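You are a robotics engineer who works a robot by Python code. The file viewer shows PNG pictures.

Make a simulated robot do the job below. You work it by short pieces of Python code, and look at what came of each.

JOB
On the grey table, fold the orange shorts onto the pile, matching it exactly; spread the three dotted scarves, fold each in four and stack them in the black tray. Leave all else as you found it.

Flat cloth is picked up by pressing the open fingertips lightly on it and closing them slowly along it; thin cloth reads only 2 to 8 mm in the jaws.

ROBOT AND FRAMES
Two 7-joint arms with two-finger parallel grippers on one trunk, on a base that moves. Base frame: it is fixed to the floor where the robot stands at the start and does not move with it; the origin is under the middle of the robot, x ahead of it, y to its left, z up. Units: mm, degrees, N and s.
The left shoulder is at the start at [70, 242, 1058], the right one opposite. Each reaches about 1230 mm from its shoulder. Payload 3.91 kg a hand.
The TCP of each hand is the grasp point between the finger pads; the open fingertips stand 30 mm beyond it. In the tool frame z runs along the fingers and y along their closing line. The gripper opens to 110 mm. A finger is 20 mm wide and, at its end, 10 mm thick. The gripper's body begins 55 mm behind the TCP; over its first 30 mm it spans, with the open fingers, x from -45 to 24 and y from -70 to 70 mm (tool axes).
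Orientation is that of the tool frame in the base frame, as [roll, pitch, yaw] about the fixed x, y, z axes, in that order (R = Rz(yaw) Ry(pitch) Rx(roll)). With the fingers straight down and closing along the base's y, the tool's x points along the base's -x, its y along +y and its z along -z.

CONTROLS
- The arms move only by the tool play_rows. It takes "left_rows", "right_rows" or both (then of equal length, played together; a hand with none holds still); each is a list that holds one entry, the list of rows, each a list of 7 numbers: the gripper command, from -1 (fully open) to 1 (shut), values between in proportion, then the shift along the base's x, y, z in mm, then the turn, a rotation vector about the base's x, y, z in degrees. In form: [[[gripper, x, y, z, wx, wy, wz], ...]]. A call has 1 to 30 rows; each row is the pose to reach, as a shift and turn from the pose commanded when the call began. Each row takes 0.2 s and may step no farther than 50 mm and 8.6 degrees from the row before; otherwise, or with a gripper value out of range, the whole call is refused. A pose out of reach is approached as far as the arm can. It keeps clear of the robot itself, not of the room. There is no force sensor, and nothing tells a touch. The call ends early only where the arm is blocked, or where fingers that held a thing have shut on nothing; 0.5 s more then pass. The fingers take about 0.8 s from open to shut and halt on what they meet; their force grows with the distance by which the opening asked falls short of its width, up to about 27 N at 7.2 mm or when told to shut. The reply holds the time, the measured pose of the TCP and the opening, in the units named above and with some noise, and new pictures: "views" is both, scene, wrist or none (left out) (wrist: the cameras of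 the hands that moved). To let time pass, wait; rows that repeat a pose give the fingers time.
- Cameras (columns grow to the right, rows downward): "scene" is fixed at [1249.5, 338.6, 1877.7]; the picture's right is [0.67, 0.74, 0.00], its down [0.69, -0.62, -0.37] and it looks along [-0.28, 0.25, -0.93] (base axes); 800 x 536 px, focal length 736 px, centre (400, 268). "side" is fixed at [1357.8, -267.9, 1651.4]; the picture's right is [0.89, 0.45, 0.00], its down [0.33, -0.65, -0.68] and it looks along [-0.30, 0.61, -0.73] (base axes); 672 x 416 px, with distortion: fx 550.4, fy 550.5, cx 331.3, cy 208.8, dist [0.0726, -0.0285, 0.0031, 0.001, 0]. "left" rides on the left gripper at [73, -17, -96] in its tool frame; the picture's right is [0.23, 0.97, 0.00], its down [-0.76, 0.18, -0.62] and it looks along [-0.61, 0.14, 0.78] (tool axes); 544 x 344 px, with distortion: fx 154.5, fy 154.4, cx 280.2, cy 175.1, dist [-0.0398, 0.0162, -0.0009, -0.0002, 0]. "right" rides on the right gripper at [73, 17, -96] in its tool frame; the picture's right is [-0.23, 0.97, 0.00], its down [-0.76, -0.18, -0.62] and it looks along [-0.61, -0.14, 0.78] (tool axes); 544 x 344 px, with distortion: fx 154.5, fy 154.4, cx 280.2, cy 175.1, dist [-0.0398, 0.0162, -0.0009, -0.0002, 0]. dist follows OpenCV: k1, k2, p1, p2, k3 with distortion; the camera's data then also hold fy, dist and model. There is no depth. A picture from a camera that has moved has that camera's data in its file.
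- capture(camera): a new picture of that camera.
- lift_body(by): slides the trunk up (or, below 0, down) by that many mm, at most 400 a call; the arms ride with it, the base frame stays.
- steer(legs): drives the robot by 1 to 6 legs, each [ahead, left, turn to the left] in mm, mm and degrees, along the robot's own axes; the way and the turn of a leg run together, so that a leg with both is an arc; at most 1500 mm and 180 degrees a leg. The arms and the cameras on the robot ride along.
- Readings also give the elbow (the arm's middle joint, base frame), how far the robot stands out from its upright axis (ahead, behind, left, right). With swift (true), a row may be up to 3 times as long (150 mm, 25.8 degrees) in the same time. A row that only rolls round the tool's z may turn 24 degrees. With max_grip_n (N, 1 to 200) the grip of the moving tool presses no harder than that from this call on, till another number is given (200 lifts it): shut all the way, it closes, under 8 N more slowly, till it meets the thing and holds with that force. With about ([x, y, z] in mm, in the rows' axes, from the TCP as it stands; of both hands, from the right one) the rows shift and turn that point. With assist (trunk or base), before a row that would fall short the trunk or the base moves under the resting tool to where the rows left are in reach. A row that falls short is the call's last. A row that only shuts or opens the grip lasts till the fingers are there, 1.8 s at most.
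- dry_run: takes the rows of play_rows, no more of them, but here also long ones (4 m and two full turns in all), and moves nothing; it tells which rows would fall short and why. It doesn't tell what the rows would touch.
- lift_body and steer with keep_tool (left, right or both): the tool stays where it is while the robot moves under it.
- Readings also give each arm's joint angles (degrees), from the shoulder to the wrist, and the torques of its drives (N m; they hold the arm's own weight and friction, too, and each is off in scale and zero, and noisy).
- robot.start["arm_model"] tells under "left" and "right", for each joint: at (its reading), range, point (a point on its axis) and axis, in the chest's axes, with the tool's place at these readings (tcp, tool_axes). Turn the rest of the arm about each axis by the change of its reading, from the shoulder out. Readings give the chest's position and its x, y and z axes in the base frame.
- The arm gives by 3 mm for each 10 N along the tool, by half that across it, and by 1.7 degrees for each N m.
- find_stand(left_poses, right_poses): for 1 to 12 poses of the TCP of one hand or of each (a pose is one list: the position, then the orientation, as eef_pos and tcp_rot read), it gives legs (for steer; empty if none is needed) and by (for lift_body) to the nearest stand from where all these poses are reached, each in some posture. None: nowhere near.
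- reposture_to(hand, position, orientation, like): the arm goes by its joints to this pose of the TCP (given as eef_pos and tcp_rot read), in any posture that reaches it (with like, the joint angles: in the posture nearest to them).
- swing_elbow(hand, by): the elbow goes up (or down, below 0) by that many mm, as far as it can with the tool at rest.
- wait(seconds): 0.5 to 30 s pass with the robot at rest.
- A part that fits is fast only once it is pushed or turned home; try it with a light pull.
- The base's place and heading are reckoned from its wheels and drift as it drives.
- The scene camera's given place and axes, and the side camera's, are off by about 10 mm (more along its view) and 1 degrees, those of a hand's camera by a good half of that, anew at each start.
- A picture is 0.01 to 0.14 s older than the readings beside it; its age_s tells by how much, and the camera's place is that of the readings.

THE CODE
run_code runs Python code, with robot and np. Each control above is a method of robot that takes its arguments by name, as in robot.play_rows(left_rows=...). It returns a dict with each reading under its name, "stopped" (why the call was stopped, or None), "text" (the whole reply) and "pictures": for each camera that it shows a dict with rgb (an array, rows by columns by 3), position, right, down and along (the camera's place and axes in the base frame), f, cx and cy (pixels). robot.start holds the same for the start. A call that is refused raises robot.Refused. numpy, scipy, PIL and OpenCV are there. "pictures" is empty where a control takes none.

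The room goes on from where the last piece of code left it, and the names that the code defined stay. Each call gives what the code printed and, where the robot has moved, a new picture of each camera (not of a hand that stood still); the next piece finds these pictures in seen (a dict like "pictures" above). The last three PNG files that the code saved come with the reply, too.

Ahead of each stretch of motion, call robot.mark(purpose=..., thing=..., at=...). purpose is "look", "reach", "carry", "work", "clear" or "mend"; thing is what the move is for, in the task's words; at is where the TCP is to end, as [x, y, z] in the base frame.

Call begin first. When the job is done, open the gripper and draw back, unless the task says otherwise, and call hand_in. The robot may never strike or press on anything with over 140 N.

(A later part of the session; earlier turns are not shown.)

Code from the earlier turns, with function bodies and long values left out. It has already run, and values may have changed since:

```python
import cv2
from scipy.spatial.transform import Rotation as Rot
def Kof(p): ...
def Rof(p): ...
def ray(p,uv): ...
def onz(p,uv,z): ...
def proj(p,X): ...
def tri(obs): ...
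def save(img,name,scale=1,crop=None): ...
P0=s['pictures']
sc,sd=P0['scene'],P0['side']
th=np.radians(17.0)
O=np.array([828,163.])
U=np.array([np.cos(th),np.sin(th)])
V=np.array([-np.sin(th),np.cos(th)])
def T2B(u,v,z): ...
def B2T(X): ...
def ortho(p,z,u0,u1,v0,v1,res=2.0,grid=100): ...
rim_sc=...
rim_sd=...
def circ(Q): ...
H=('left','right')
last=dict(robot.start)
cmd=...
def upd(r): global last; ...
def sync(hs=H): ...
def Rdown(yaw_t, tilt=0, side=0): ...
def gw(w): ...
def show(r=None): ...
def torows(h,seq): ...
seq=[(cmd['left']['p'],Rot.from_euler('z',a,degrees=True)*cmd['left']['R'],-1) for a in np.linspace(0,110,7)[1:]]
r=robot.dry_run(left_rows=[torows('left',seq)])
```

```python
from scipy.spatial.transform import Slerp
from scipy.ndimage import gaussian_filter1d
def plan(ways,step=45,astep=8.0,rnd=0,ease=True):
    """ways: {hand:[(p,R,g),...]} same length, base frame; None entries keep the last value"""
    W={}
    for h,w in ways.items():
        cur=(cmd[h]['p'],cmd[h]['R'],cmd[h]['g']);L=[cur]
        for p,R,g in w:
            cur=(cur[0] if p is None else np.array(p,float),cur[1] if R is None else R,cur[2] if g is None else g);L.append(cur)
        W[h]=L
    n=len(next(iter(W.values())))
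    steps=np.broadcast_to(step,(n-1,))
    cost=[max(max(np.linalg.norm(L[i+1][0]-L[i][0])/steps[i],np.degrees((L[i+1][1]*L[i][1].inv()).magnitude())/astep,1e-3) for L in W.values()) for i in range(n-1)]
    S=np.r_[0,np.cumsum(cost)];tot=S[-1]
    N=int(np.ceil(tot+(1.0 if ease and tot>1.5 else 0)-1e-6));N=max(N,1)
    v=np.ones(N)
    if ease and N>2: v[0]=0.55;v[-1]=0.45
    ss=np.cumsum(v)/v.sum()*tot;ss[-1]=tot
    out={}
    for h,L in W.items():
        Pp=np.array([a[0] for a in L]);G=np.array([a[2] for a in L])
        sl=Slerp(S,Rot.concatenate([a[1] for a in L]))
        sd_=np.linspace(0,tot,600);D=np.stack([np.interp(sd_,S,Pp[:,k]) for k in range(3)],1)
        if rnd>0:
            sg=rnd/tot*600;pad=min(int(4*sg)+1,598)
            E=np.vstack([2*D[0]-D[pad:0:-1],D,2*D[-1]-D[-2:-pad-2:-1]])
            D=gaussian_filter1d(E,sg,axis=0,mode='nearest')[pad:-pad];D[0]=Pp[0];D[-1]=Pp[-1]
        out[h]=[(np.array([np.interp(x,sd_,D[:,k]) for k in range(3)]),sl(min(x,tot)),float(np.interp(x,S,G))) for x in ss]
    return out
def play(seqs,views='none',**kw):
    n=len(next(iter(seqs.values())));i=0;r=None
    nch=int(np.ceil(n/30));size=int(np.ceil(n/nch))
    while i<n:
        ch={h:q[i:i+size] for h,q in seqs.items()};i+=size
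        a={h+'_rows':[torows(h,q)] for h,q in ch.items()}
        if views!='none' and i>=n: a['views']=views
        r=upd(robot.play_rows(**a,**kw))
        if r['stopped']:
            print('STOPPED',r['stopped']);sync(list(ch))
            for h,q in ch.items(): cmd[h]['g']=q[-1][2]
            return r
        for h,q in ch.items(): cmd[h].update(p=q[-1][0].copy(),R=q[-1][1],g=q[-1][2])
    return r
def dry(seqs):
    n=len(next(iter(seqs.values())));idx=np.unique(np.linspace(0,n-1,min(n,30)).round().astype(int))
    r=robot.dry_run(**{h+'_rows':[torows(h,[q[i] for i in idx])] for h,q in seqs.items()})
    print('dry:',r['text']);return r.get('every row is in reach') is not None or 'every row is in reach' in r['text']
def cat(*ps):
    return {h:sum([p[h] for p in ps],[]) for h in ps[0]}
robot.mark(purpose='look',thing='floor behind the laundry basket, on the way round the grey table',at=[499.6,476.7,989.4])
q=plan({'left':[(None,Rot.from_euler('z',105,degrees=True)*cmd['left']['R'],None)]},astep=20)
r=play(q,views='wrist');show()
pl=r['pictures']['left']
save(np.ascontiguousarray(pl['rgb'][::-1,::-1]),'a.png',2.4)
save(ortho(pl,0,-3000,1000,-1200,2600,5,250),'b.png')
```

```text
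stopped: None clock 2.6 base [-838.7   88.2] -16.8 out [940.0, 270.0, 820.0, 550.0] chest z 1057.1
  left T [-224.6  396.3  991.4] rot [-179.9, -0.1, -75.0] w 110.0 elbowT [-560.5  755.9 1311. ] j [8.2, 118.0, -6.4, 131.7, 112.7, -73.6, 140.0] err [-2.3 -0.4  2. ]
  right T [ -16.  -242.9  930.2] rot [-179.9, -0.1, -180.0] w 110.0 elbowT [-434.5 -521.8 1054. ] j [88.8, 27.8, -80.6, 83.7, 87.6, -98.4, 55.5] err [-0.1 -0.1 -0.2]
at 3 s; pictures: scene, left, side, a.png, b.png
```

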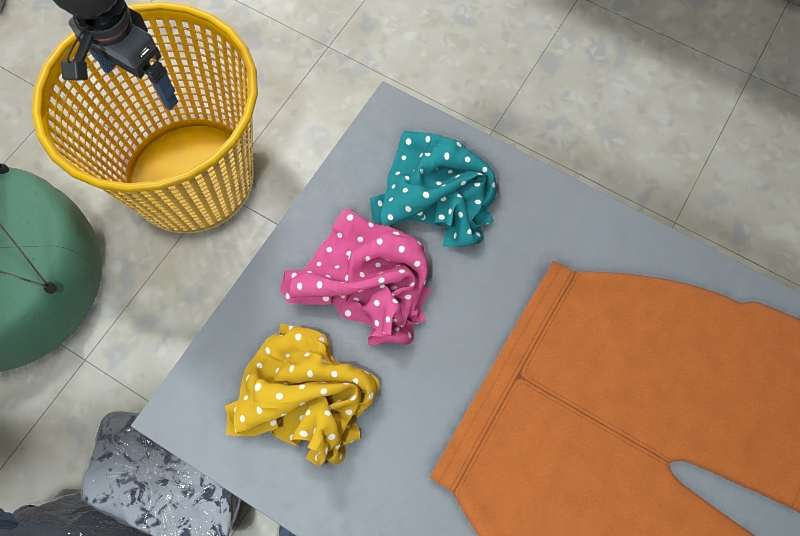

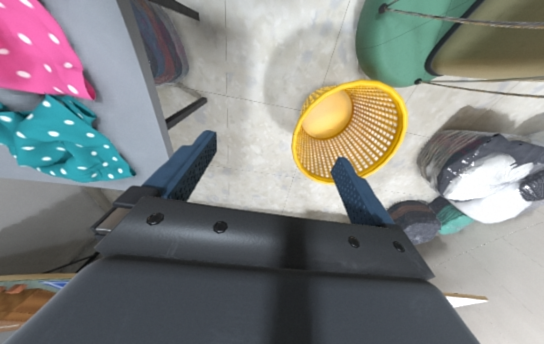

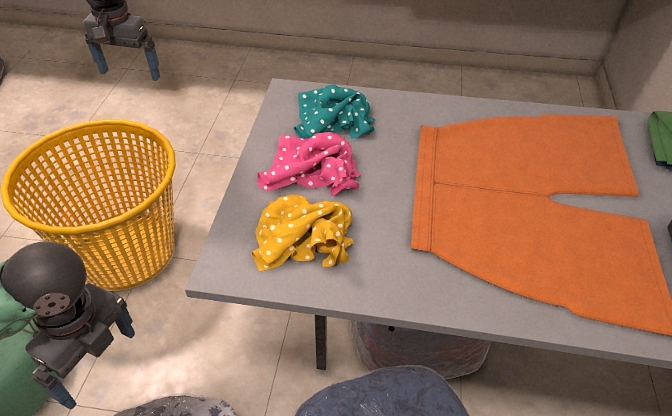

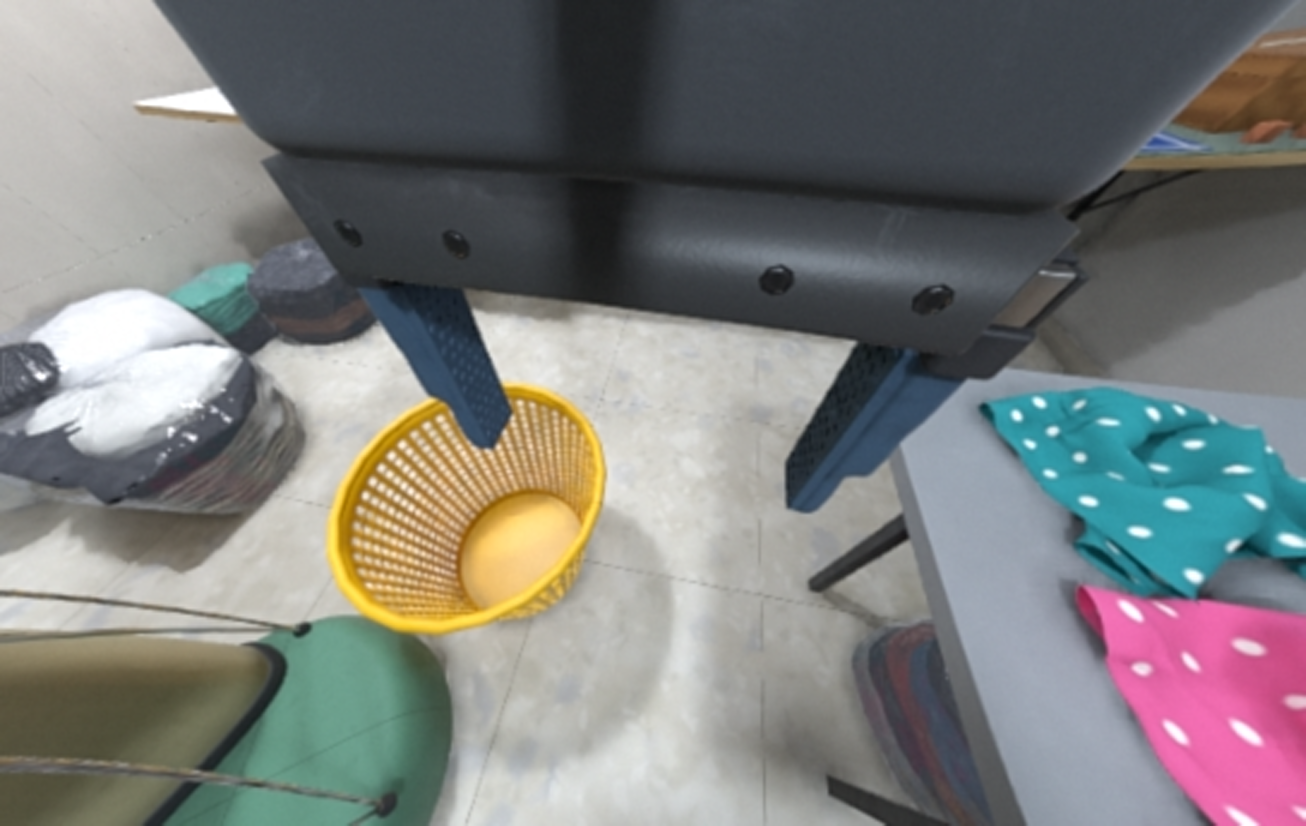

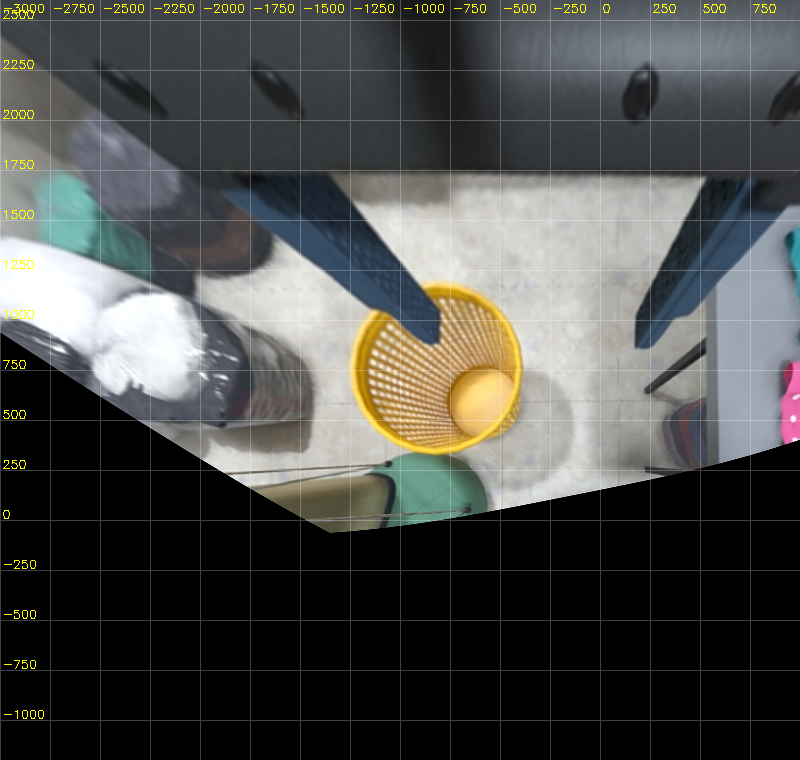

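```python
pl1=pl
save(pl1,'a.png',5,(270,0,544,260))
im=pl1['rgb'].astype(int)
hsv=cv2.cvtColor(pl1['rgb'].astype(np.uint8),cv2.COLOR_RGB2HSV)
m=((hsv[...,0]>12)&(hsv[...,0]<32)&(hsv[...,1]>140)&(hsv[...,2]>110)).astype(np.uint8);m[:70]=0;m[:,:280]=0;m[200:]=0;m[:,420:]=0
pts=np.argwhere(m)[:,::-1];hull=cv2.convexHull(pts.astype(np.int32))[:,0]
hull=np.array([p for p in hull if not(p[0]<332 and p[1]<108)])
for z in (380,400,420,440,460):
    print(z,circ(B2T(onz(pl1,hull,z))),circ(B2T(onz(sc,rim_sc,z))),circ(B2T(onz(sd,rim_sd,z))))
for a,b in [((50,288),(383.5,8.5)),((3,168),(418,82))]:
    X,e=tri([(sc,a),(pl1,b)]);print(X,e)
```

```text
380 (array([-603.1,  602.2]), np.float64(274.41710165183116)) (array([-613.6,  639.8]), np.float64(266.7277818199481)) (array([-640.2,  650.2]), np.float64(270.1326364643972))
400 (array([-591.9,  594.3]), np.float64(266.6597277535461)) (array([-599.3,  631.8]), np.float64(263.1659499201028)) (array([-624.1,  631.1]), np.float64(265.8832635453417))
420 (array([-580.8,  586.4]), np.float64(258.90235385526336)) (array([-585.1,  623.9]), np.float64(259.6041180202573)) (array([-608.1,  611.9]), np.float64(261.633890626285))
440 (array([-569.7,  578.6]), np.float64(251.14497995697715)) (array([-570.8,  615.9]), np.float64(256.04228612041)) (array([-592. ,  592.8]), np.float64(257.384517707229))
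460 (array([-558.6,  570.7]), np.float64(243.387606058693)) (array([-556.5,  608. ]), np.float64(252.48045422056467)) (array([-576. ,  573.6]), np.float64(253.13514478817274))
[277.1 132.2 302.3] [6.3 6.3]
[ 14.4 227.3 393. ] [1.2 1.2]
at 3 s; pictures: a.png
```

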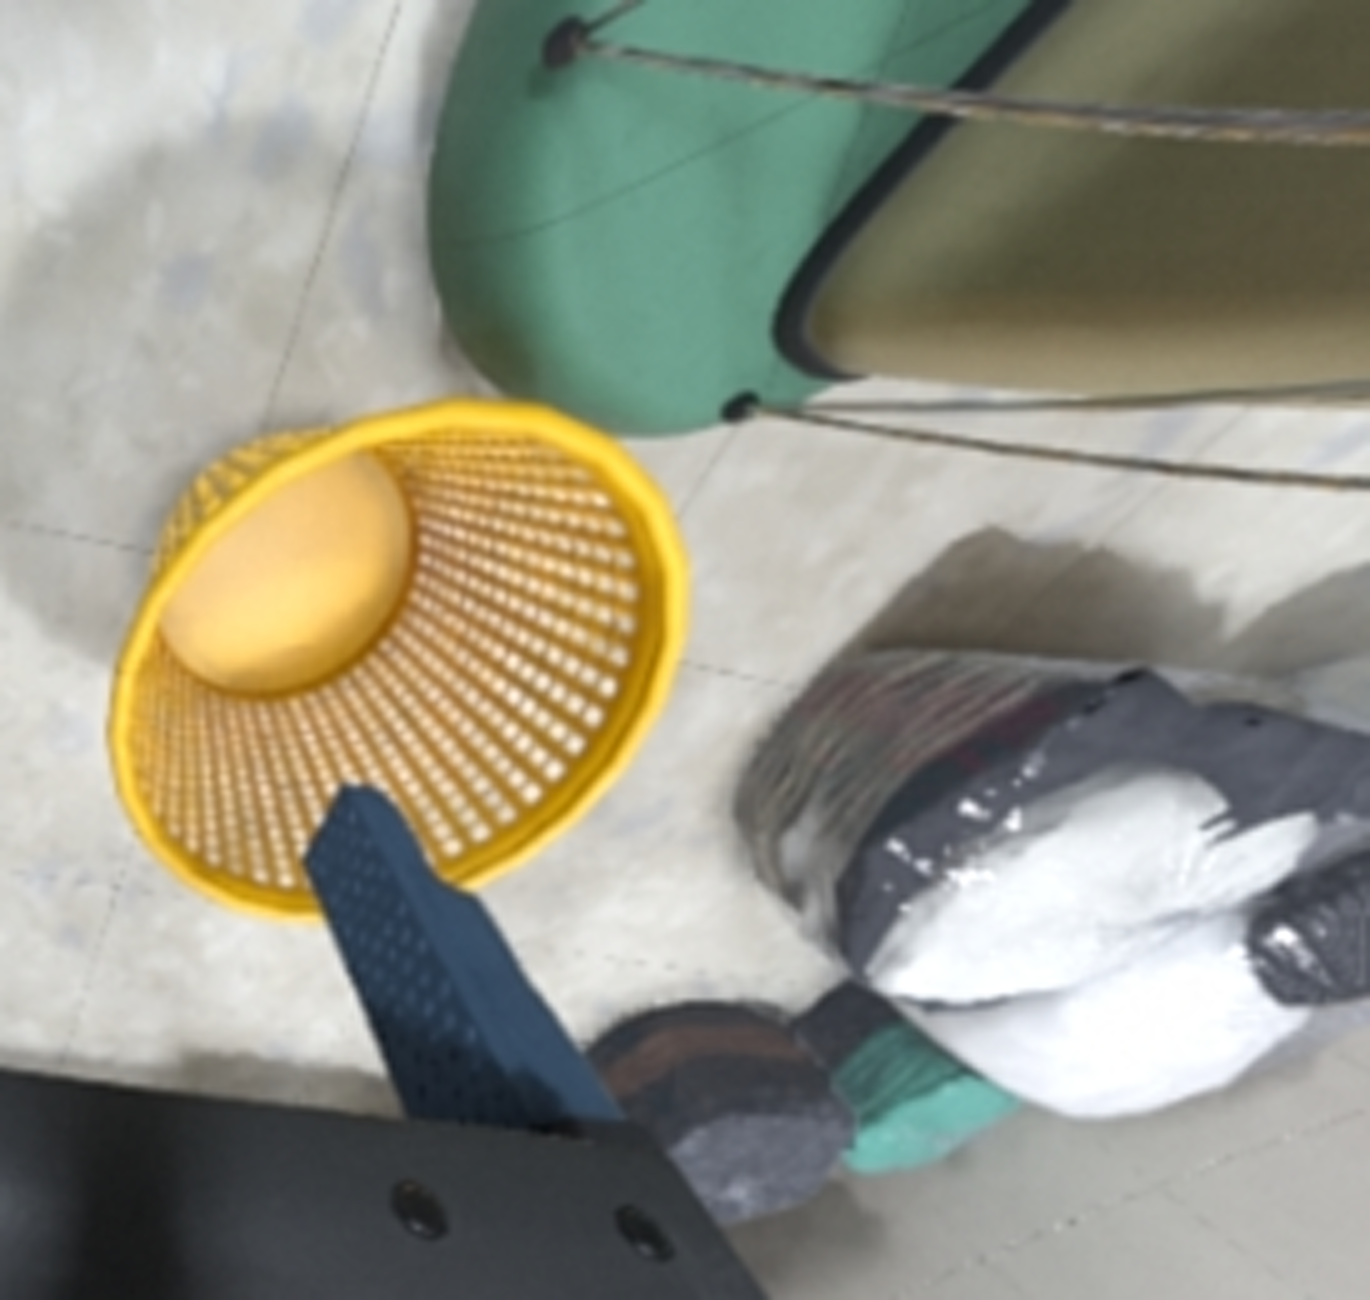

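```python
def zoom(p,cx,cy,w=40,h=None,s=10,marks=None,g=10):
    h=h or w
    im=np.array(p['rgb'] if isinstance(p,dict) else p,np.uint8)
    x0=int(cx-w/2);y0=int(cy-h/2)
    M=np.array([[s,0,(-x0+0.5)*s-0.5],[0,s,(-y0+0.5)*s-0.5]],float)
    z=cv2.warpAffine(im,M,(int(w*s),int(h*s)),flags=cv2.INTER_CUBIC)
    f=lambda x,y:(int(round((x-x0+0.5)*s)),int(round((y-y0+0.5)*s)))
    for x in range((x0//g+1)*g,x0+w,g):
        X=f(x,0)[0];cv2.line(z,(X,0),(X,8),(255,0,0),1);cv2.putText(z,str(x),(X-12,20),0,0.4,(255,255,0),1)
    for y in range((y0//g+1)*g,y0+h,g):
        Y=f(0,y)[1];cv2.line(z,(0,Y),(8,Y),(255,0,0),1);cv2.putText(z,str(y),(10,Y+4),0,0.4,(255,255,0),1)
    if marks is not None:
        for x,y in np.array(marks).reshape(-1,2): cv2.drawMarker(z,f(x,y),(255,0,0),cv2.MARKER_CROSS,9,1)
    return z
def tile(L,n):
    L=list(L)
    while len(L)%n: L.append(np.zeros_like(L[0]))
    return np.vstack([np.hstack(L[i:i+n]) for i in range(0,len(L),n)])
def tips(r,h):
    R=Rot.from_euler('xyz',r[h+'_tcp_rot'],degrees=True);w=r[h+'_grip_width']/2+5
    return np.array(r[h+'_eef_pos'])+R.apply([[0,-w,30],[0,w,30]])
r1=last;P1=dict(seen)
L=[]
for r_,P_,h,c in [(robot.start,P0,'left','scene'),(robot.start,P0,'left','side'),(robot.start,P0,'right','side'),(r1,P1,'left','scene'),(r1,P1,'left','side'),(robot.start,P0,'left','left')]:
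    uv=proj(P_[c],tips(r_,h));print(h,c,uv)
    for a in uv: L.append(zoom(P_[c],a[0],a[1],40,s=8,marks=uv))
save(tile(L,4),'a.png')
```

```text
left scene [[ 96.4 115.5]
 [163.7  70. ]]
left side [[114.5  89.4]
 [151.   61.8]]
right side [[ 66.9 405.9]
 [127.2 335.5]]
left scene [[160.2 109.5]
 [ 98.4  72.7]]
left side [[158.1  77.5]
 [106.4  71. ]]
left left [[213.7 139.8]
 [338.1 165.1]]
at 3 s; pictures: a.png
```

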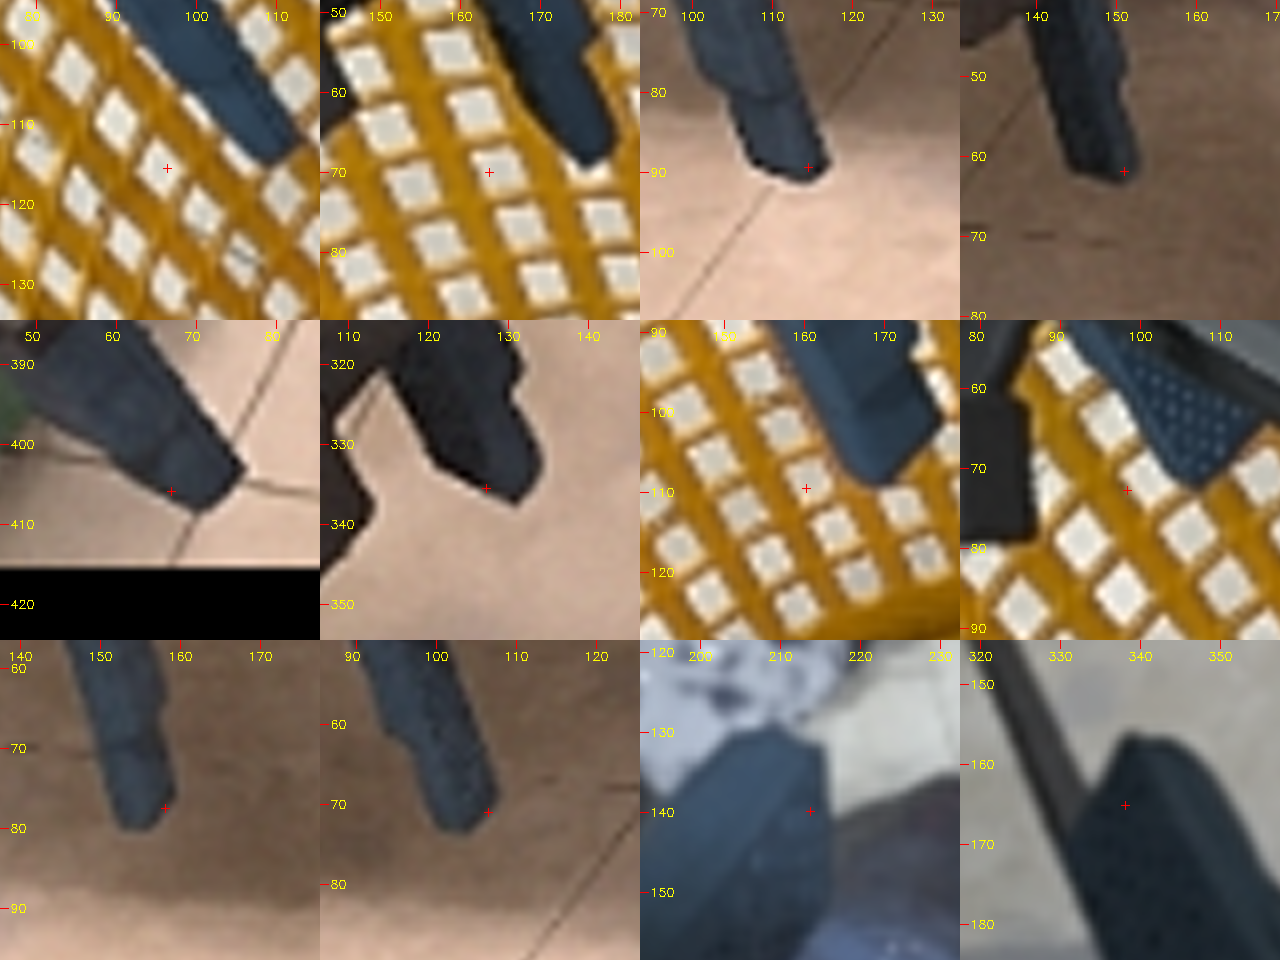

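```python
def basepose():
    x,y,h=last['robot x, y, heading'];t=B2T([x,y,0]);return np.array([t[0],t[1],h-np.degrees(th)])
def legs_to(tgts,start=None):
    cur=basepose() if start is None else np.array(start,float);L=[]
    for t in tgts:
        t=np.array(t,float);d=t[:2]-cur[:2];a=np.radians(cur[2]);w=np.radians(t[2]-cur[2])
        b=np.array([np.cos(a)*d[0]+np.sin(a)*d[1],-np.sin(a)*d[0]+np.cos(a)*d[1]])
        if abs(w)>1e-4:
            Vm=np.array([[np.sin(w),-(1-np.cos(w))],[1-np.cos(w),np.sin(w)]])/w;b=np.linalg.solve(Vm,b)
        L.append([round(float(b[0]),1),round(float(b[1]),1),round(float(np.degrees(w)),2)]);cur=t
    return L
Lg=legs_to([(-1040,320,basepose()[2])]);print(Lg)
robot.mark(purpose='reach',thing='free side of the grey table, for the orange shorts',at=[float(x) for x in T2B(-425,628,990)])
r=upd(robot.steer(legs=Lg));sync();show();print(r['text'][:300])
pl2=robot.capture(camera='left')['pictures']['left']
save(pl2,'a.png',5,(270,0,544,260))
save(np.hstack([ortho(pl2,0,-2200,0,-300,1800,3,100),ortho(pl2,200,-2200,0,-300,1800,3,100)]),'b.png')
```

```text
[[-259.7, 163.8, 0.0]]
stopped: None clock 5.0 base [-1035.5   317. ] -17.4 out [940.0, 270.0, 830.0, 550.0] chest z 1057.2
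  left T [-417.   621.7  991.5] rot [-179.9, -0.2, -75.5] w 110.0 elbowT [-749.  984. 1311.] j [8.4, 118.0, -6.5, 131.8, 112.7, -73.6, 139.9] err [0. 0. 0.]
  right T [-214.2  -19.4  931.3] rot [-179.8, 0.0, 179.5] w 110.0 elbowT [-634.1 -295.4 1054. ] j [88.8, 27.9, -80.6, 83.8, 87.6, -98.5, 55.5] err [0. 0. 0.]
clock: 5.0
left_eef_pos: [247.5, 635.6, 991.5]
left_tcp_rot: [-179.9, -0.2, -75.5]
left_grip_width: 110.0
left_joint angles: [8.4, 118.0, -6.5, 131.8, 112.7, -73.6, 139.9]
left_joint torques: [11.75, 35.66, 14.21, -7.0, -0.09, -0.15, 0.12]
left_elbow: [-176.0, 885.0, 1311.0]
right_eef_pos: [628.8, 8
at 5 s; pictures: scene, right, left, side, a.png, b.png
```

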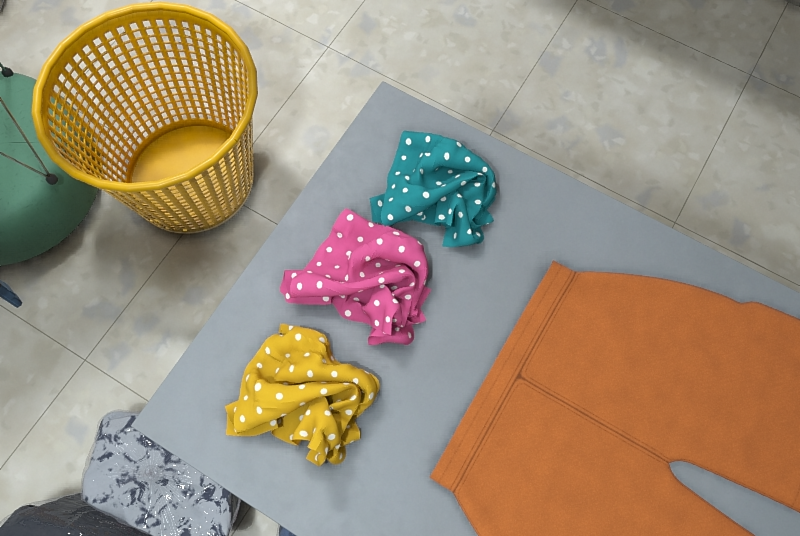

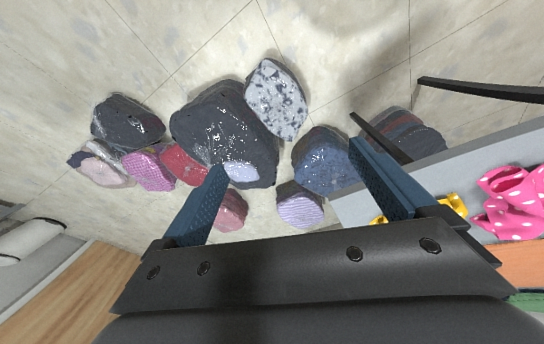

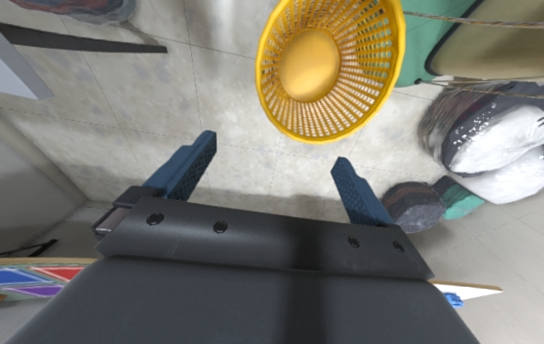

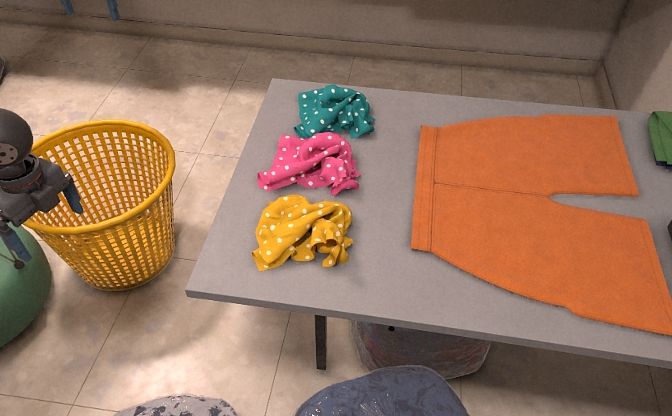

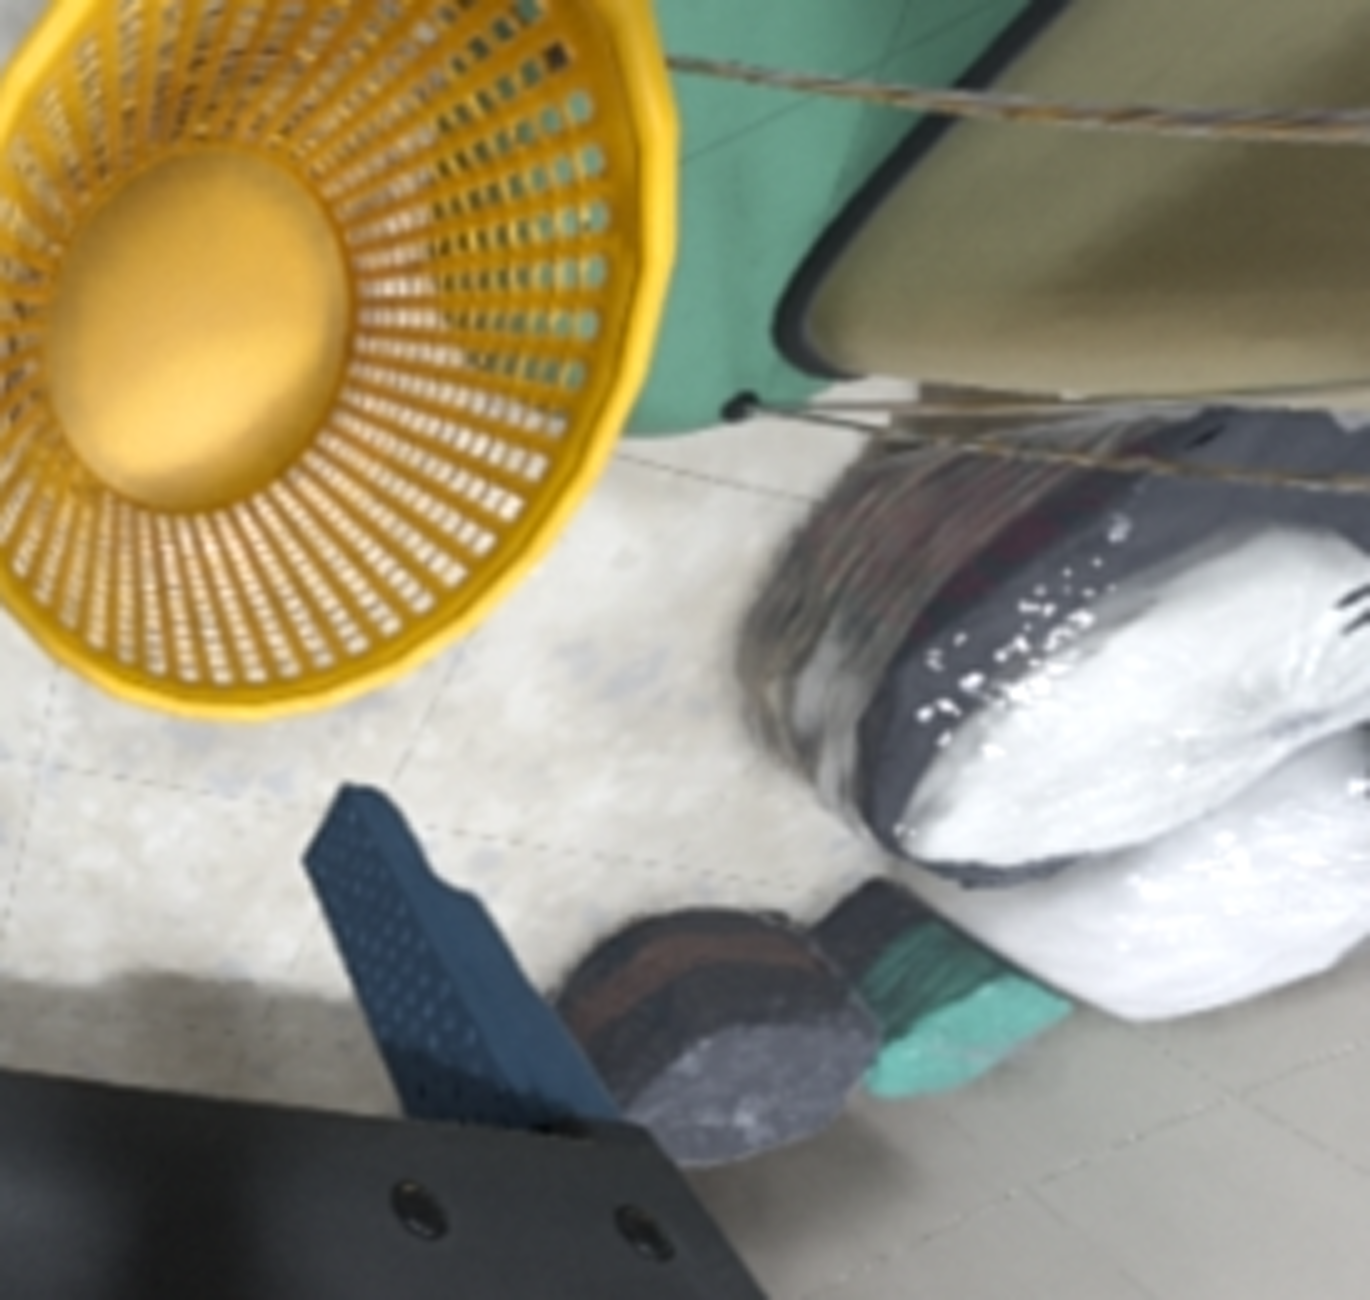

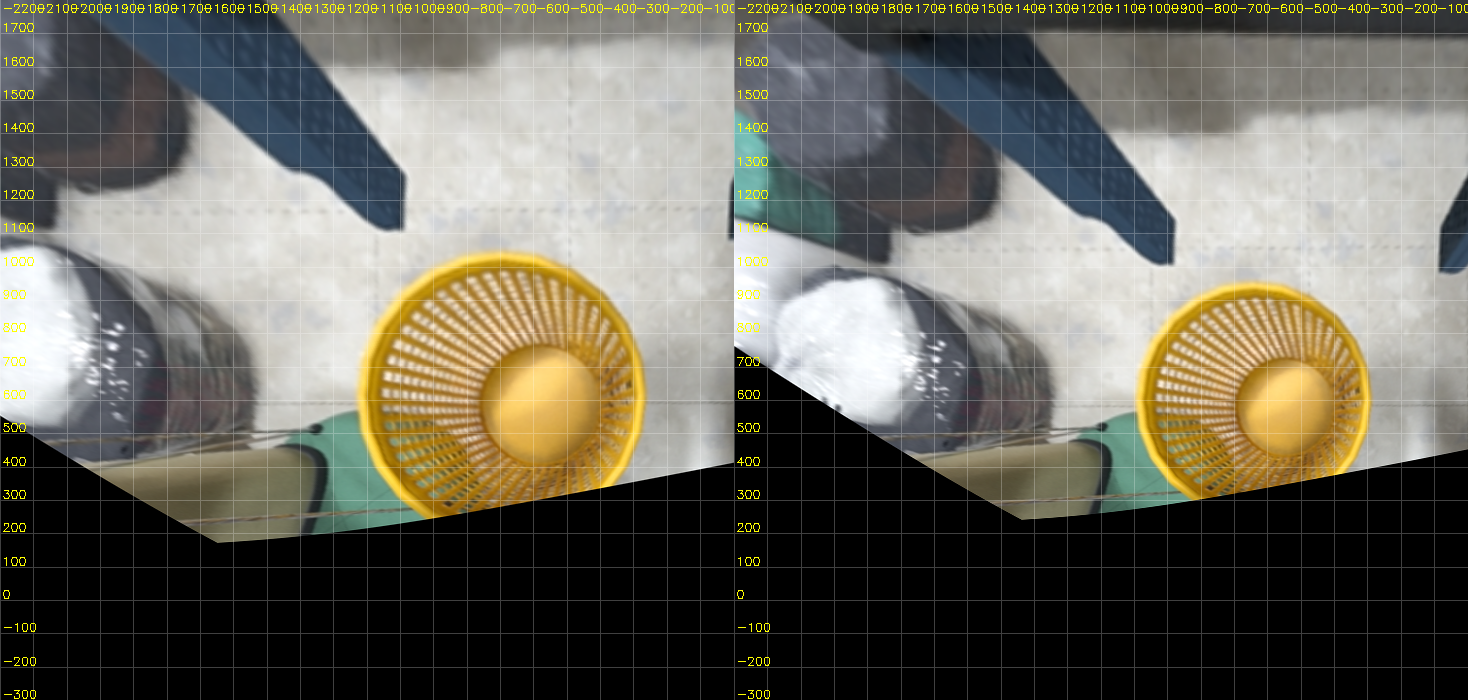

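```python
h0=basepose()[2]
Lg=legs_to([(-1112,520,h0),(-1112,680,h0),(-640,1140,-90)]);print(Lg)
robot.mark(purpose='reach',thing='free side of the grey table, for the orange shorts',at=[float(x) for x in T2B(857,590,990)])
r=upd(robot.steer(legs=Lg));sync();show()
```

```text
[[-133.7, 170.8, 0.0], [-47.8, 152.7, 0.0], [-97.7, 698.5, -72.6]]
stopped: None clock 12.4 base [-632.4 1130.4] -89.9 out [940.0, 270.0, 820.0, 550.0] chest z 1057.1
  left T [-156.7  632.7  990.7] rot [-180.0, -0.2, -148.0] w 110.0 elbowT [  88.6 1059.4 1311. ] j [8.3, 118.0, -6.5, 131.7, 112.7, -73.5, 139.9] err [0. 0. 0.]
  right T [-707.4  246.6  930.5] rot [-179.9, -0.1, 107.0] w 110.0 elbowT [-1096.6   565.3  1054. ] j [88.8, 27.8, -80.6, 83.7, 87.7, -98.5, 55.5] err [0. 0. 0.]
at 12 s; pictures: scene, right, left, side
```

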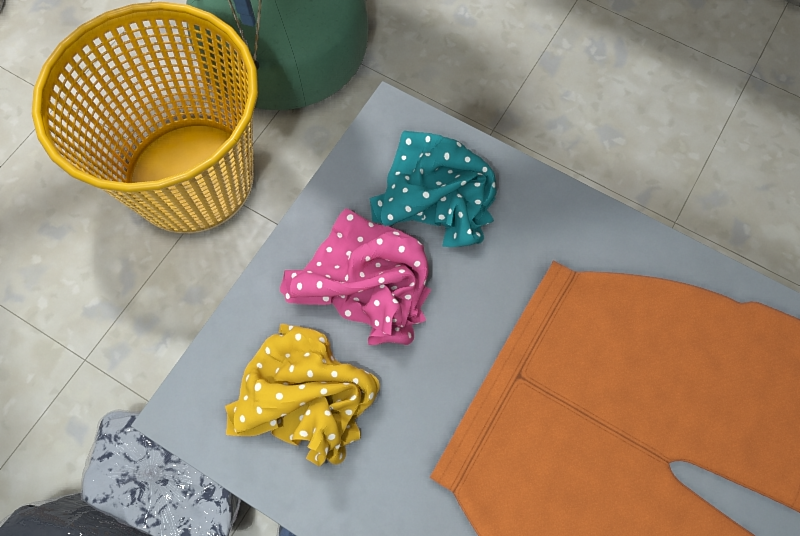

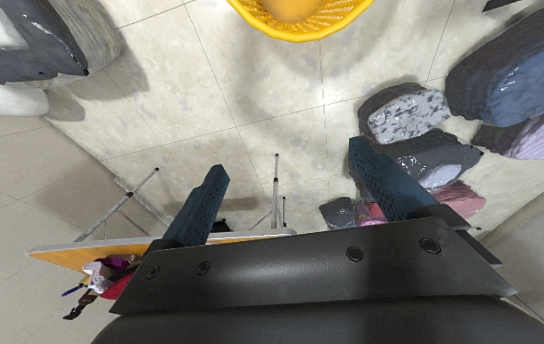

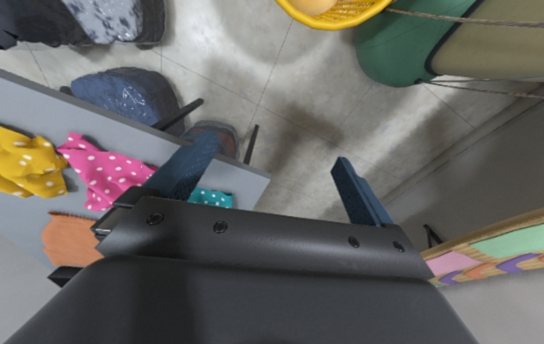

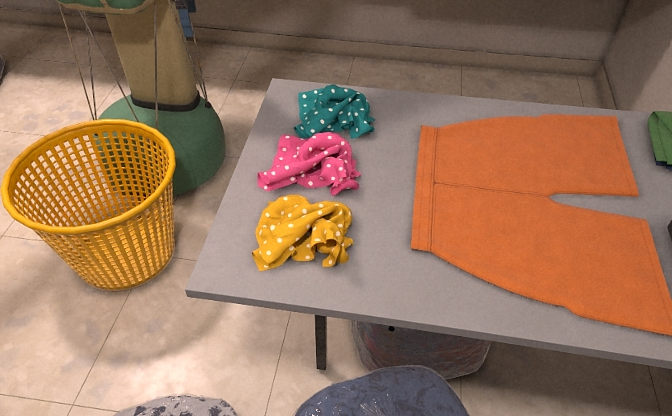

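```python
P3=dict(seen)
save(np.hstack([ortho(P3['left'],750,-400,1400,-300,1500,2.5,100),ortho(P3['left'],0,-1000,1700,-300,2400,3.75,250)]),'a.png')
print(B2T(onz(P3['right'],[(277,155),(157,170),(284,198)],0)))
for z in (750,850): print(B2T(onz(P3['right'],[(295,230),(28,253)],z)))
```

```text
[[ -855.8  -275.5     0. ]
 [-1877.1  -187.6     0. ]
 [ -904.4  -755.7     0. ]]
[[ -745.   -123.3   750. ]
 [-1743.8   -46.7   750. ]]
[[ -725.2    37.1   850. ]
 [-1362.1    86.    850. ]]
at 12 s; pictures: a.png
```

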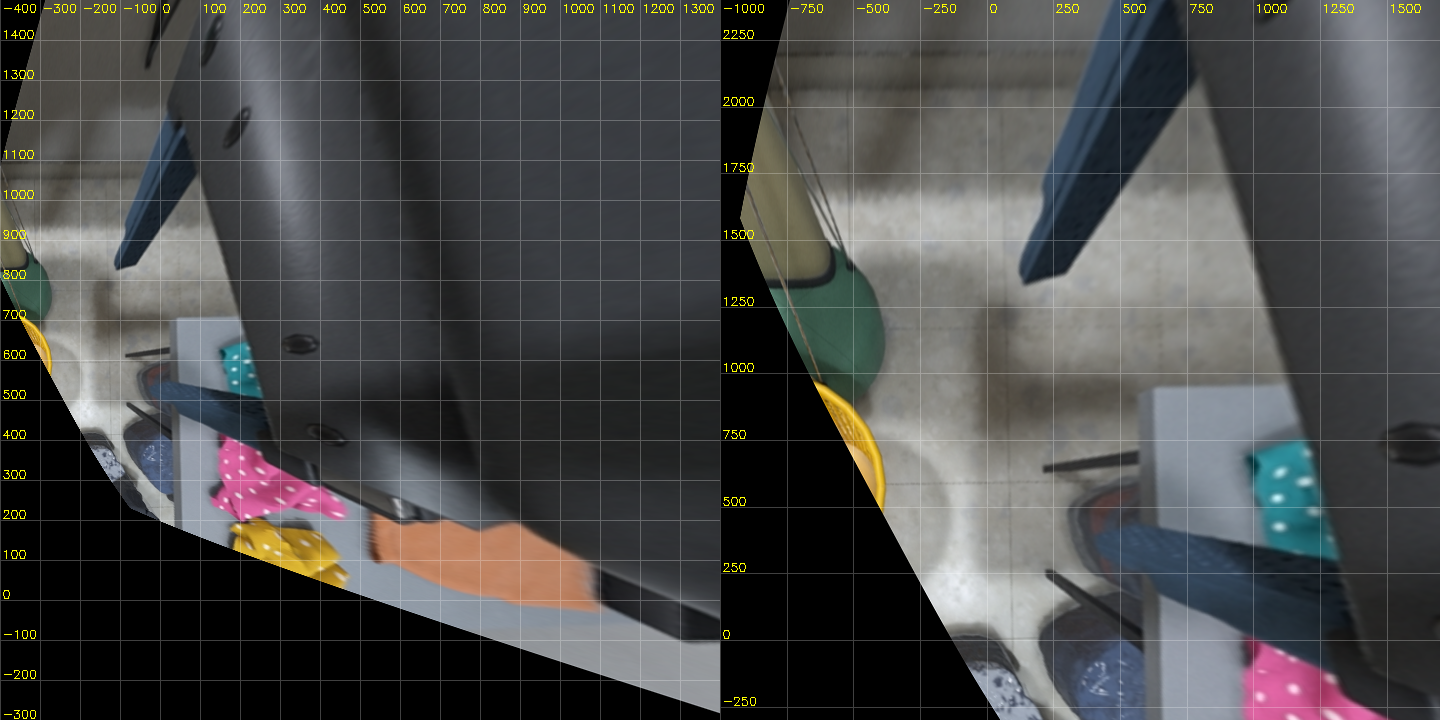

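```python
Lg=legs_to([(385,1075,-90)]);print(Lg)
robot.mark(purpose='reach',thing='stand at the grey table before the orange shorts',at=[float(x) for x in T2B(860,578,990)])
r=upd(robot.steer(legs=Lg));sync();show()
r4=last
P4={c:robot.capture(camera=c)['pictures'][c] for c in ('left','right','scene','side')}
save(np.ascontiguousarray(P4['left']['rgb'][::-1,::-1]),'a.png',2.6)
save(ortho(P4['left'],785,500,1500,-100,900,1.25,100),'b.png')
```

```text
[[56.3, 1017.4, -0.1]]
stopped: None clock 18.7 base [ 408.4 1069. ] -90.9 out [940.0, 270.0, 830.0, 550.0] chest z 1057.1
  left T [873.9 565.6 990.7] rot [-180.0, -0.2, -148.9] w 110.0 elbowT [1125.1  988.2 1311. ] j [8.2, 118.0, -6.4, 131.8, 112.7, -73.5, 140.0] err [0. 0. 0.]
  right T [317.1 188.1 930.8] rot [-179.8, -0.1, 106.1] w 110.0 elbowT [ -68.2  512.3 1054. ] j [88.8, 28.0, -80.5, 83.8, 87.7, -98.5, 55.5] err [0. 0. 0.]
at 19 s; pictures: scene, right, left, side, a.png, b.png
```

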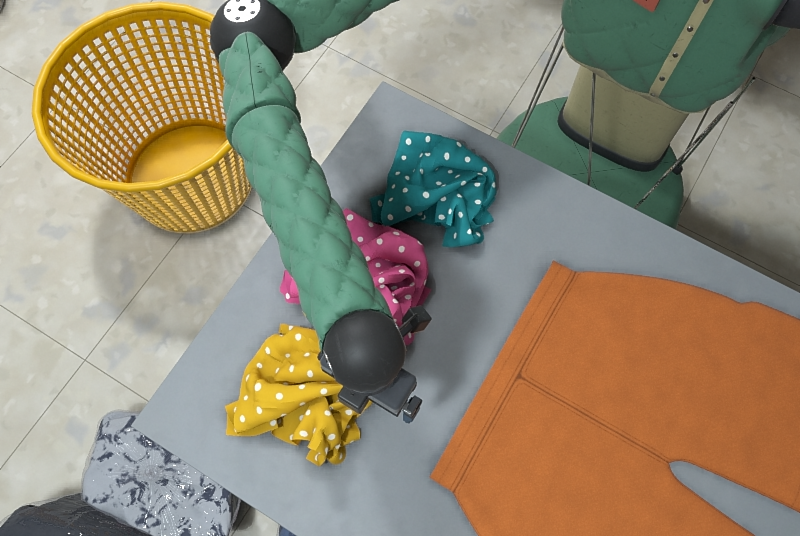

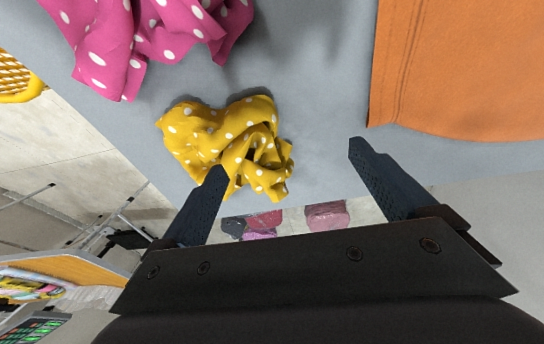

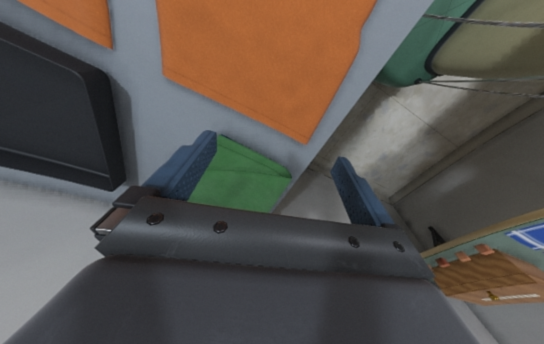

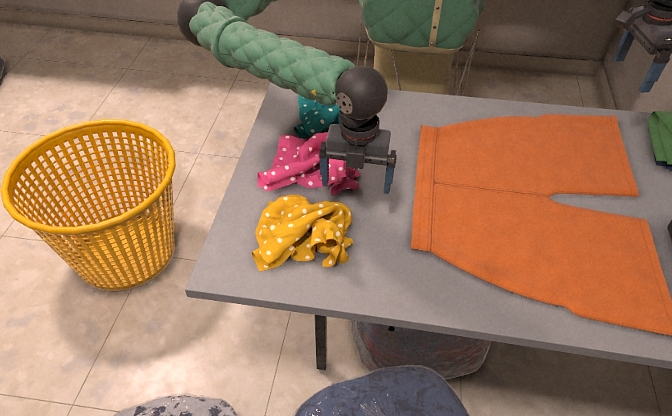

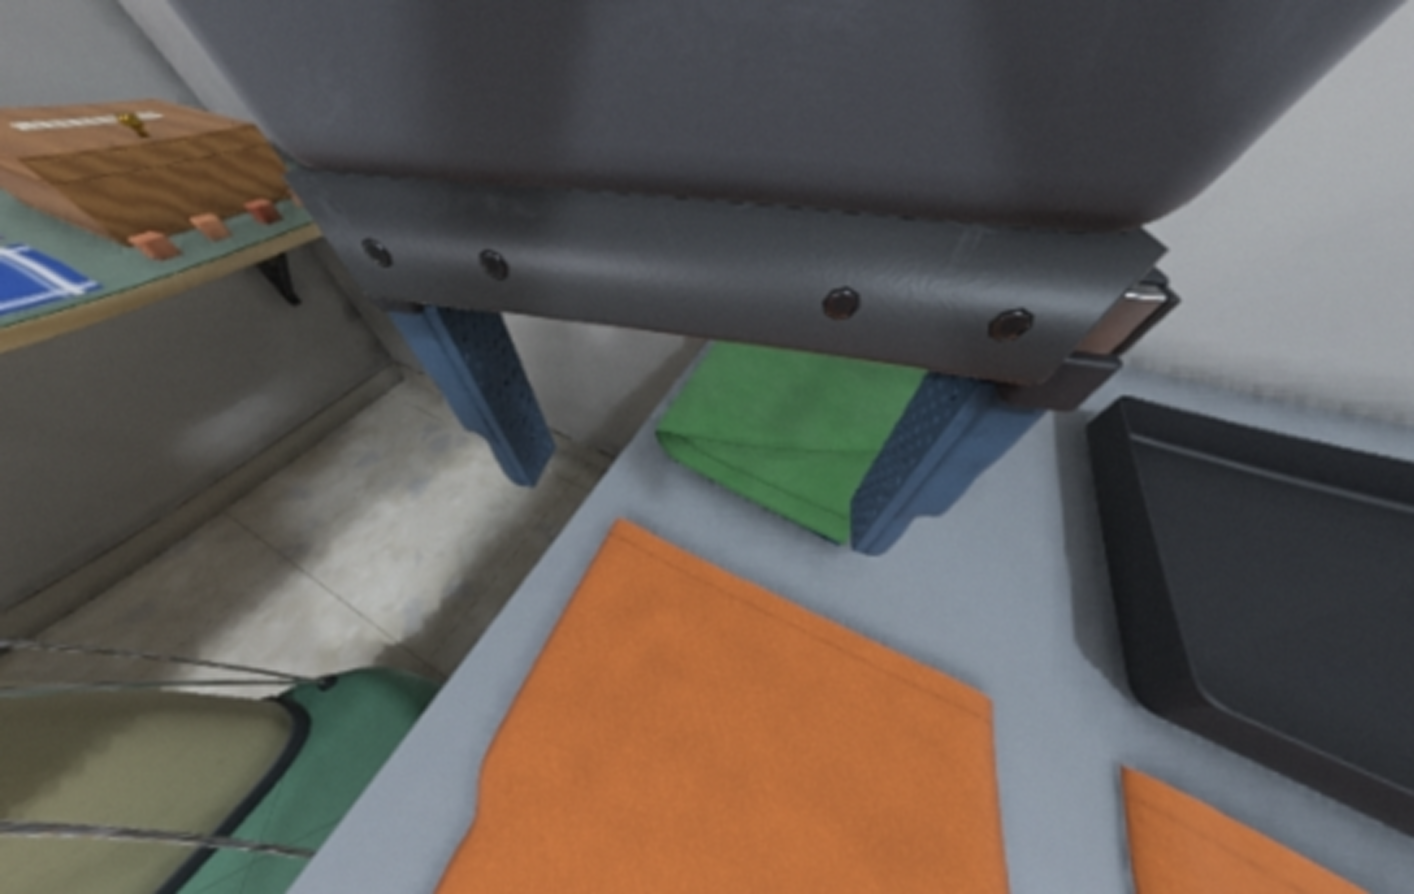

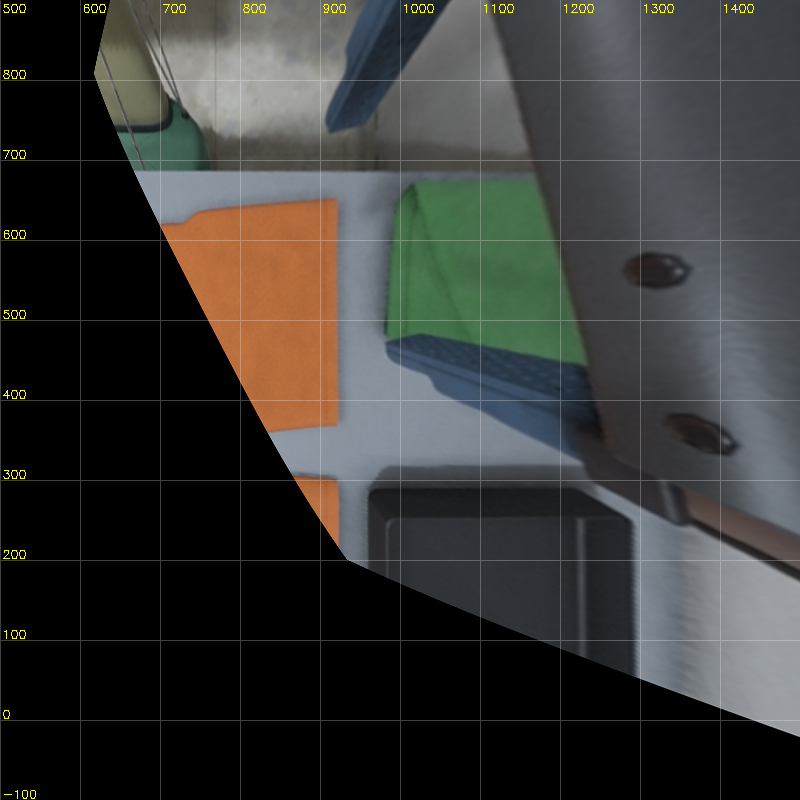

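```python
L=[]
pk=[('scene',P4,(554,261)),('scene',P4,(431,477)),('scene',P4,(669,463)),('scene',P4,(520,375)),('scene',P4,(382,82)),('scene',P4,(131,426)),
('side',P4,(421,125)),('side',P4,(411,248)),('side',P4,(549,197)),('side',P4,(433,183)),('side',P0,(272,78)),('side',P4,(186,291)),
('side',P4,(617,116)),('side',P4,(638,196)),('side',P4,(648,220)),('left',P4,(305,143)),('left',P4,(163,74)),('left',P4,(111,48)),
('right',P4,(367,127)),('right',P4,(395,122))]
for c,P_,uv in pk: L.append(zoom(P_[c],uv[0],uv[1],24,s=10,marks=[uv],g=5))
for c,h in [('side','left'),('side','right'),('scene','right')]:
    uv=proj(P4[c],tips(r4,h));print(c,h,uv)
save(tile(L,6),'a.png')
save(P4['side'],'b.png',6,(300,60,420,210));save(P4['side'],'c.png',8,(590,0,672,180))
```

```text
side left [[657.9  93.4]
 [631.8  61.9]]
side right [[332.9 184.5]
 [394.5 192.5]]
scene right [[329.2 382.6]
 [405.1 430.2]]
at 19 s; pictures: a.png, b.png, c.png
```

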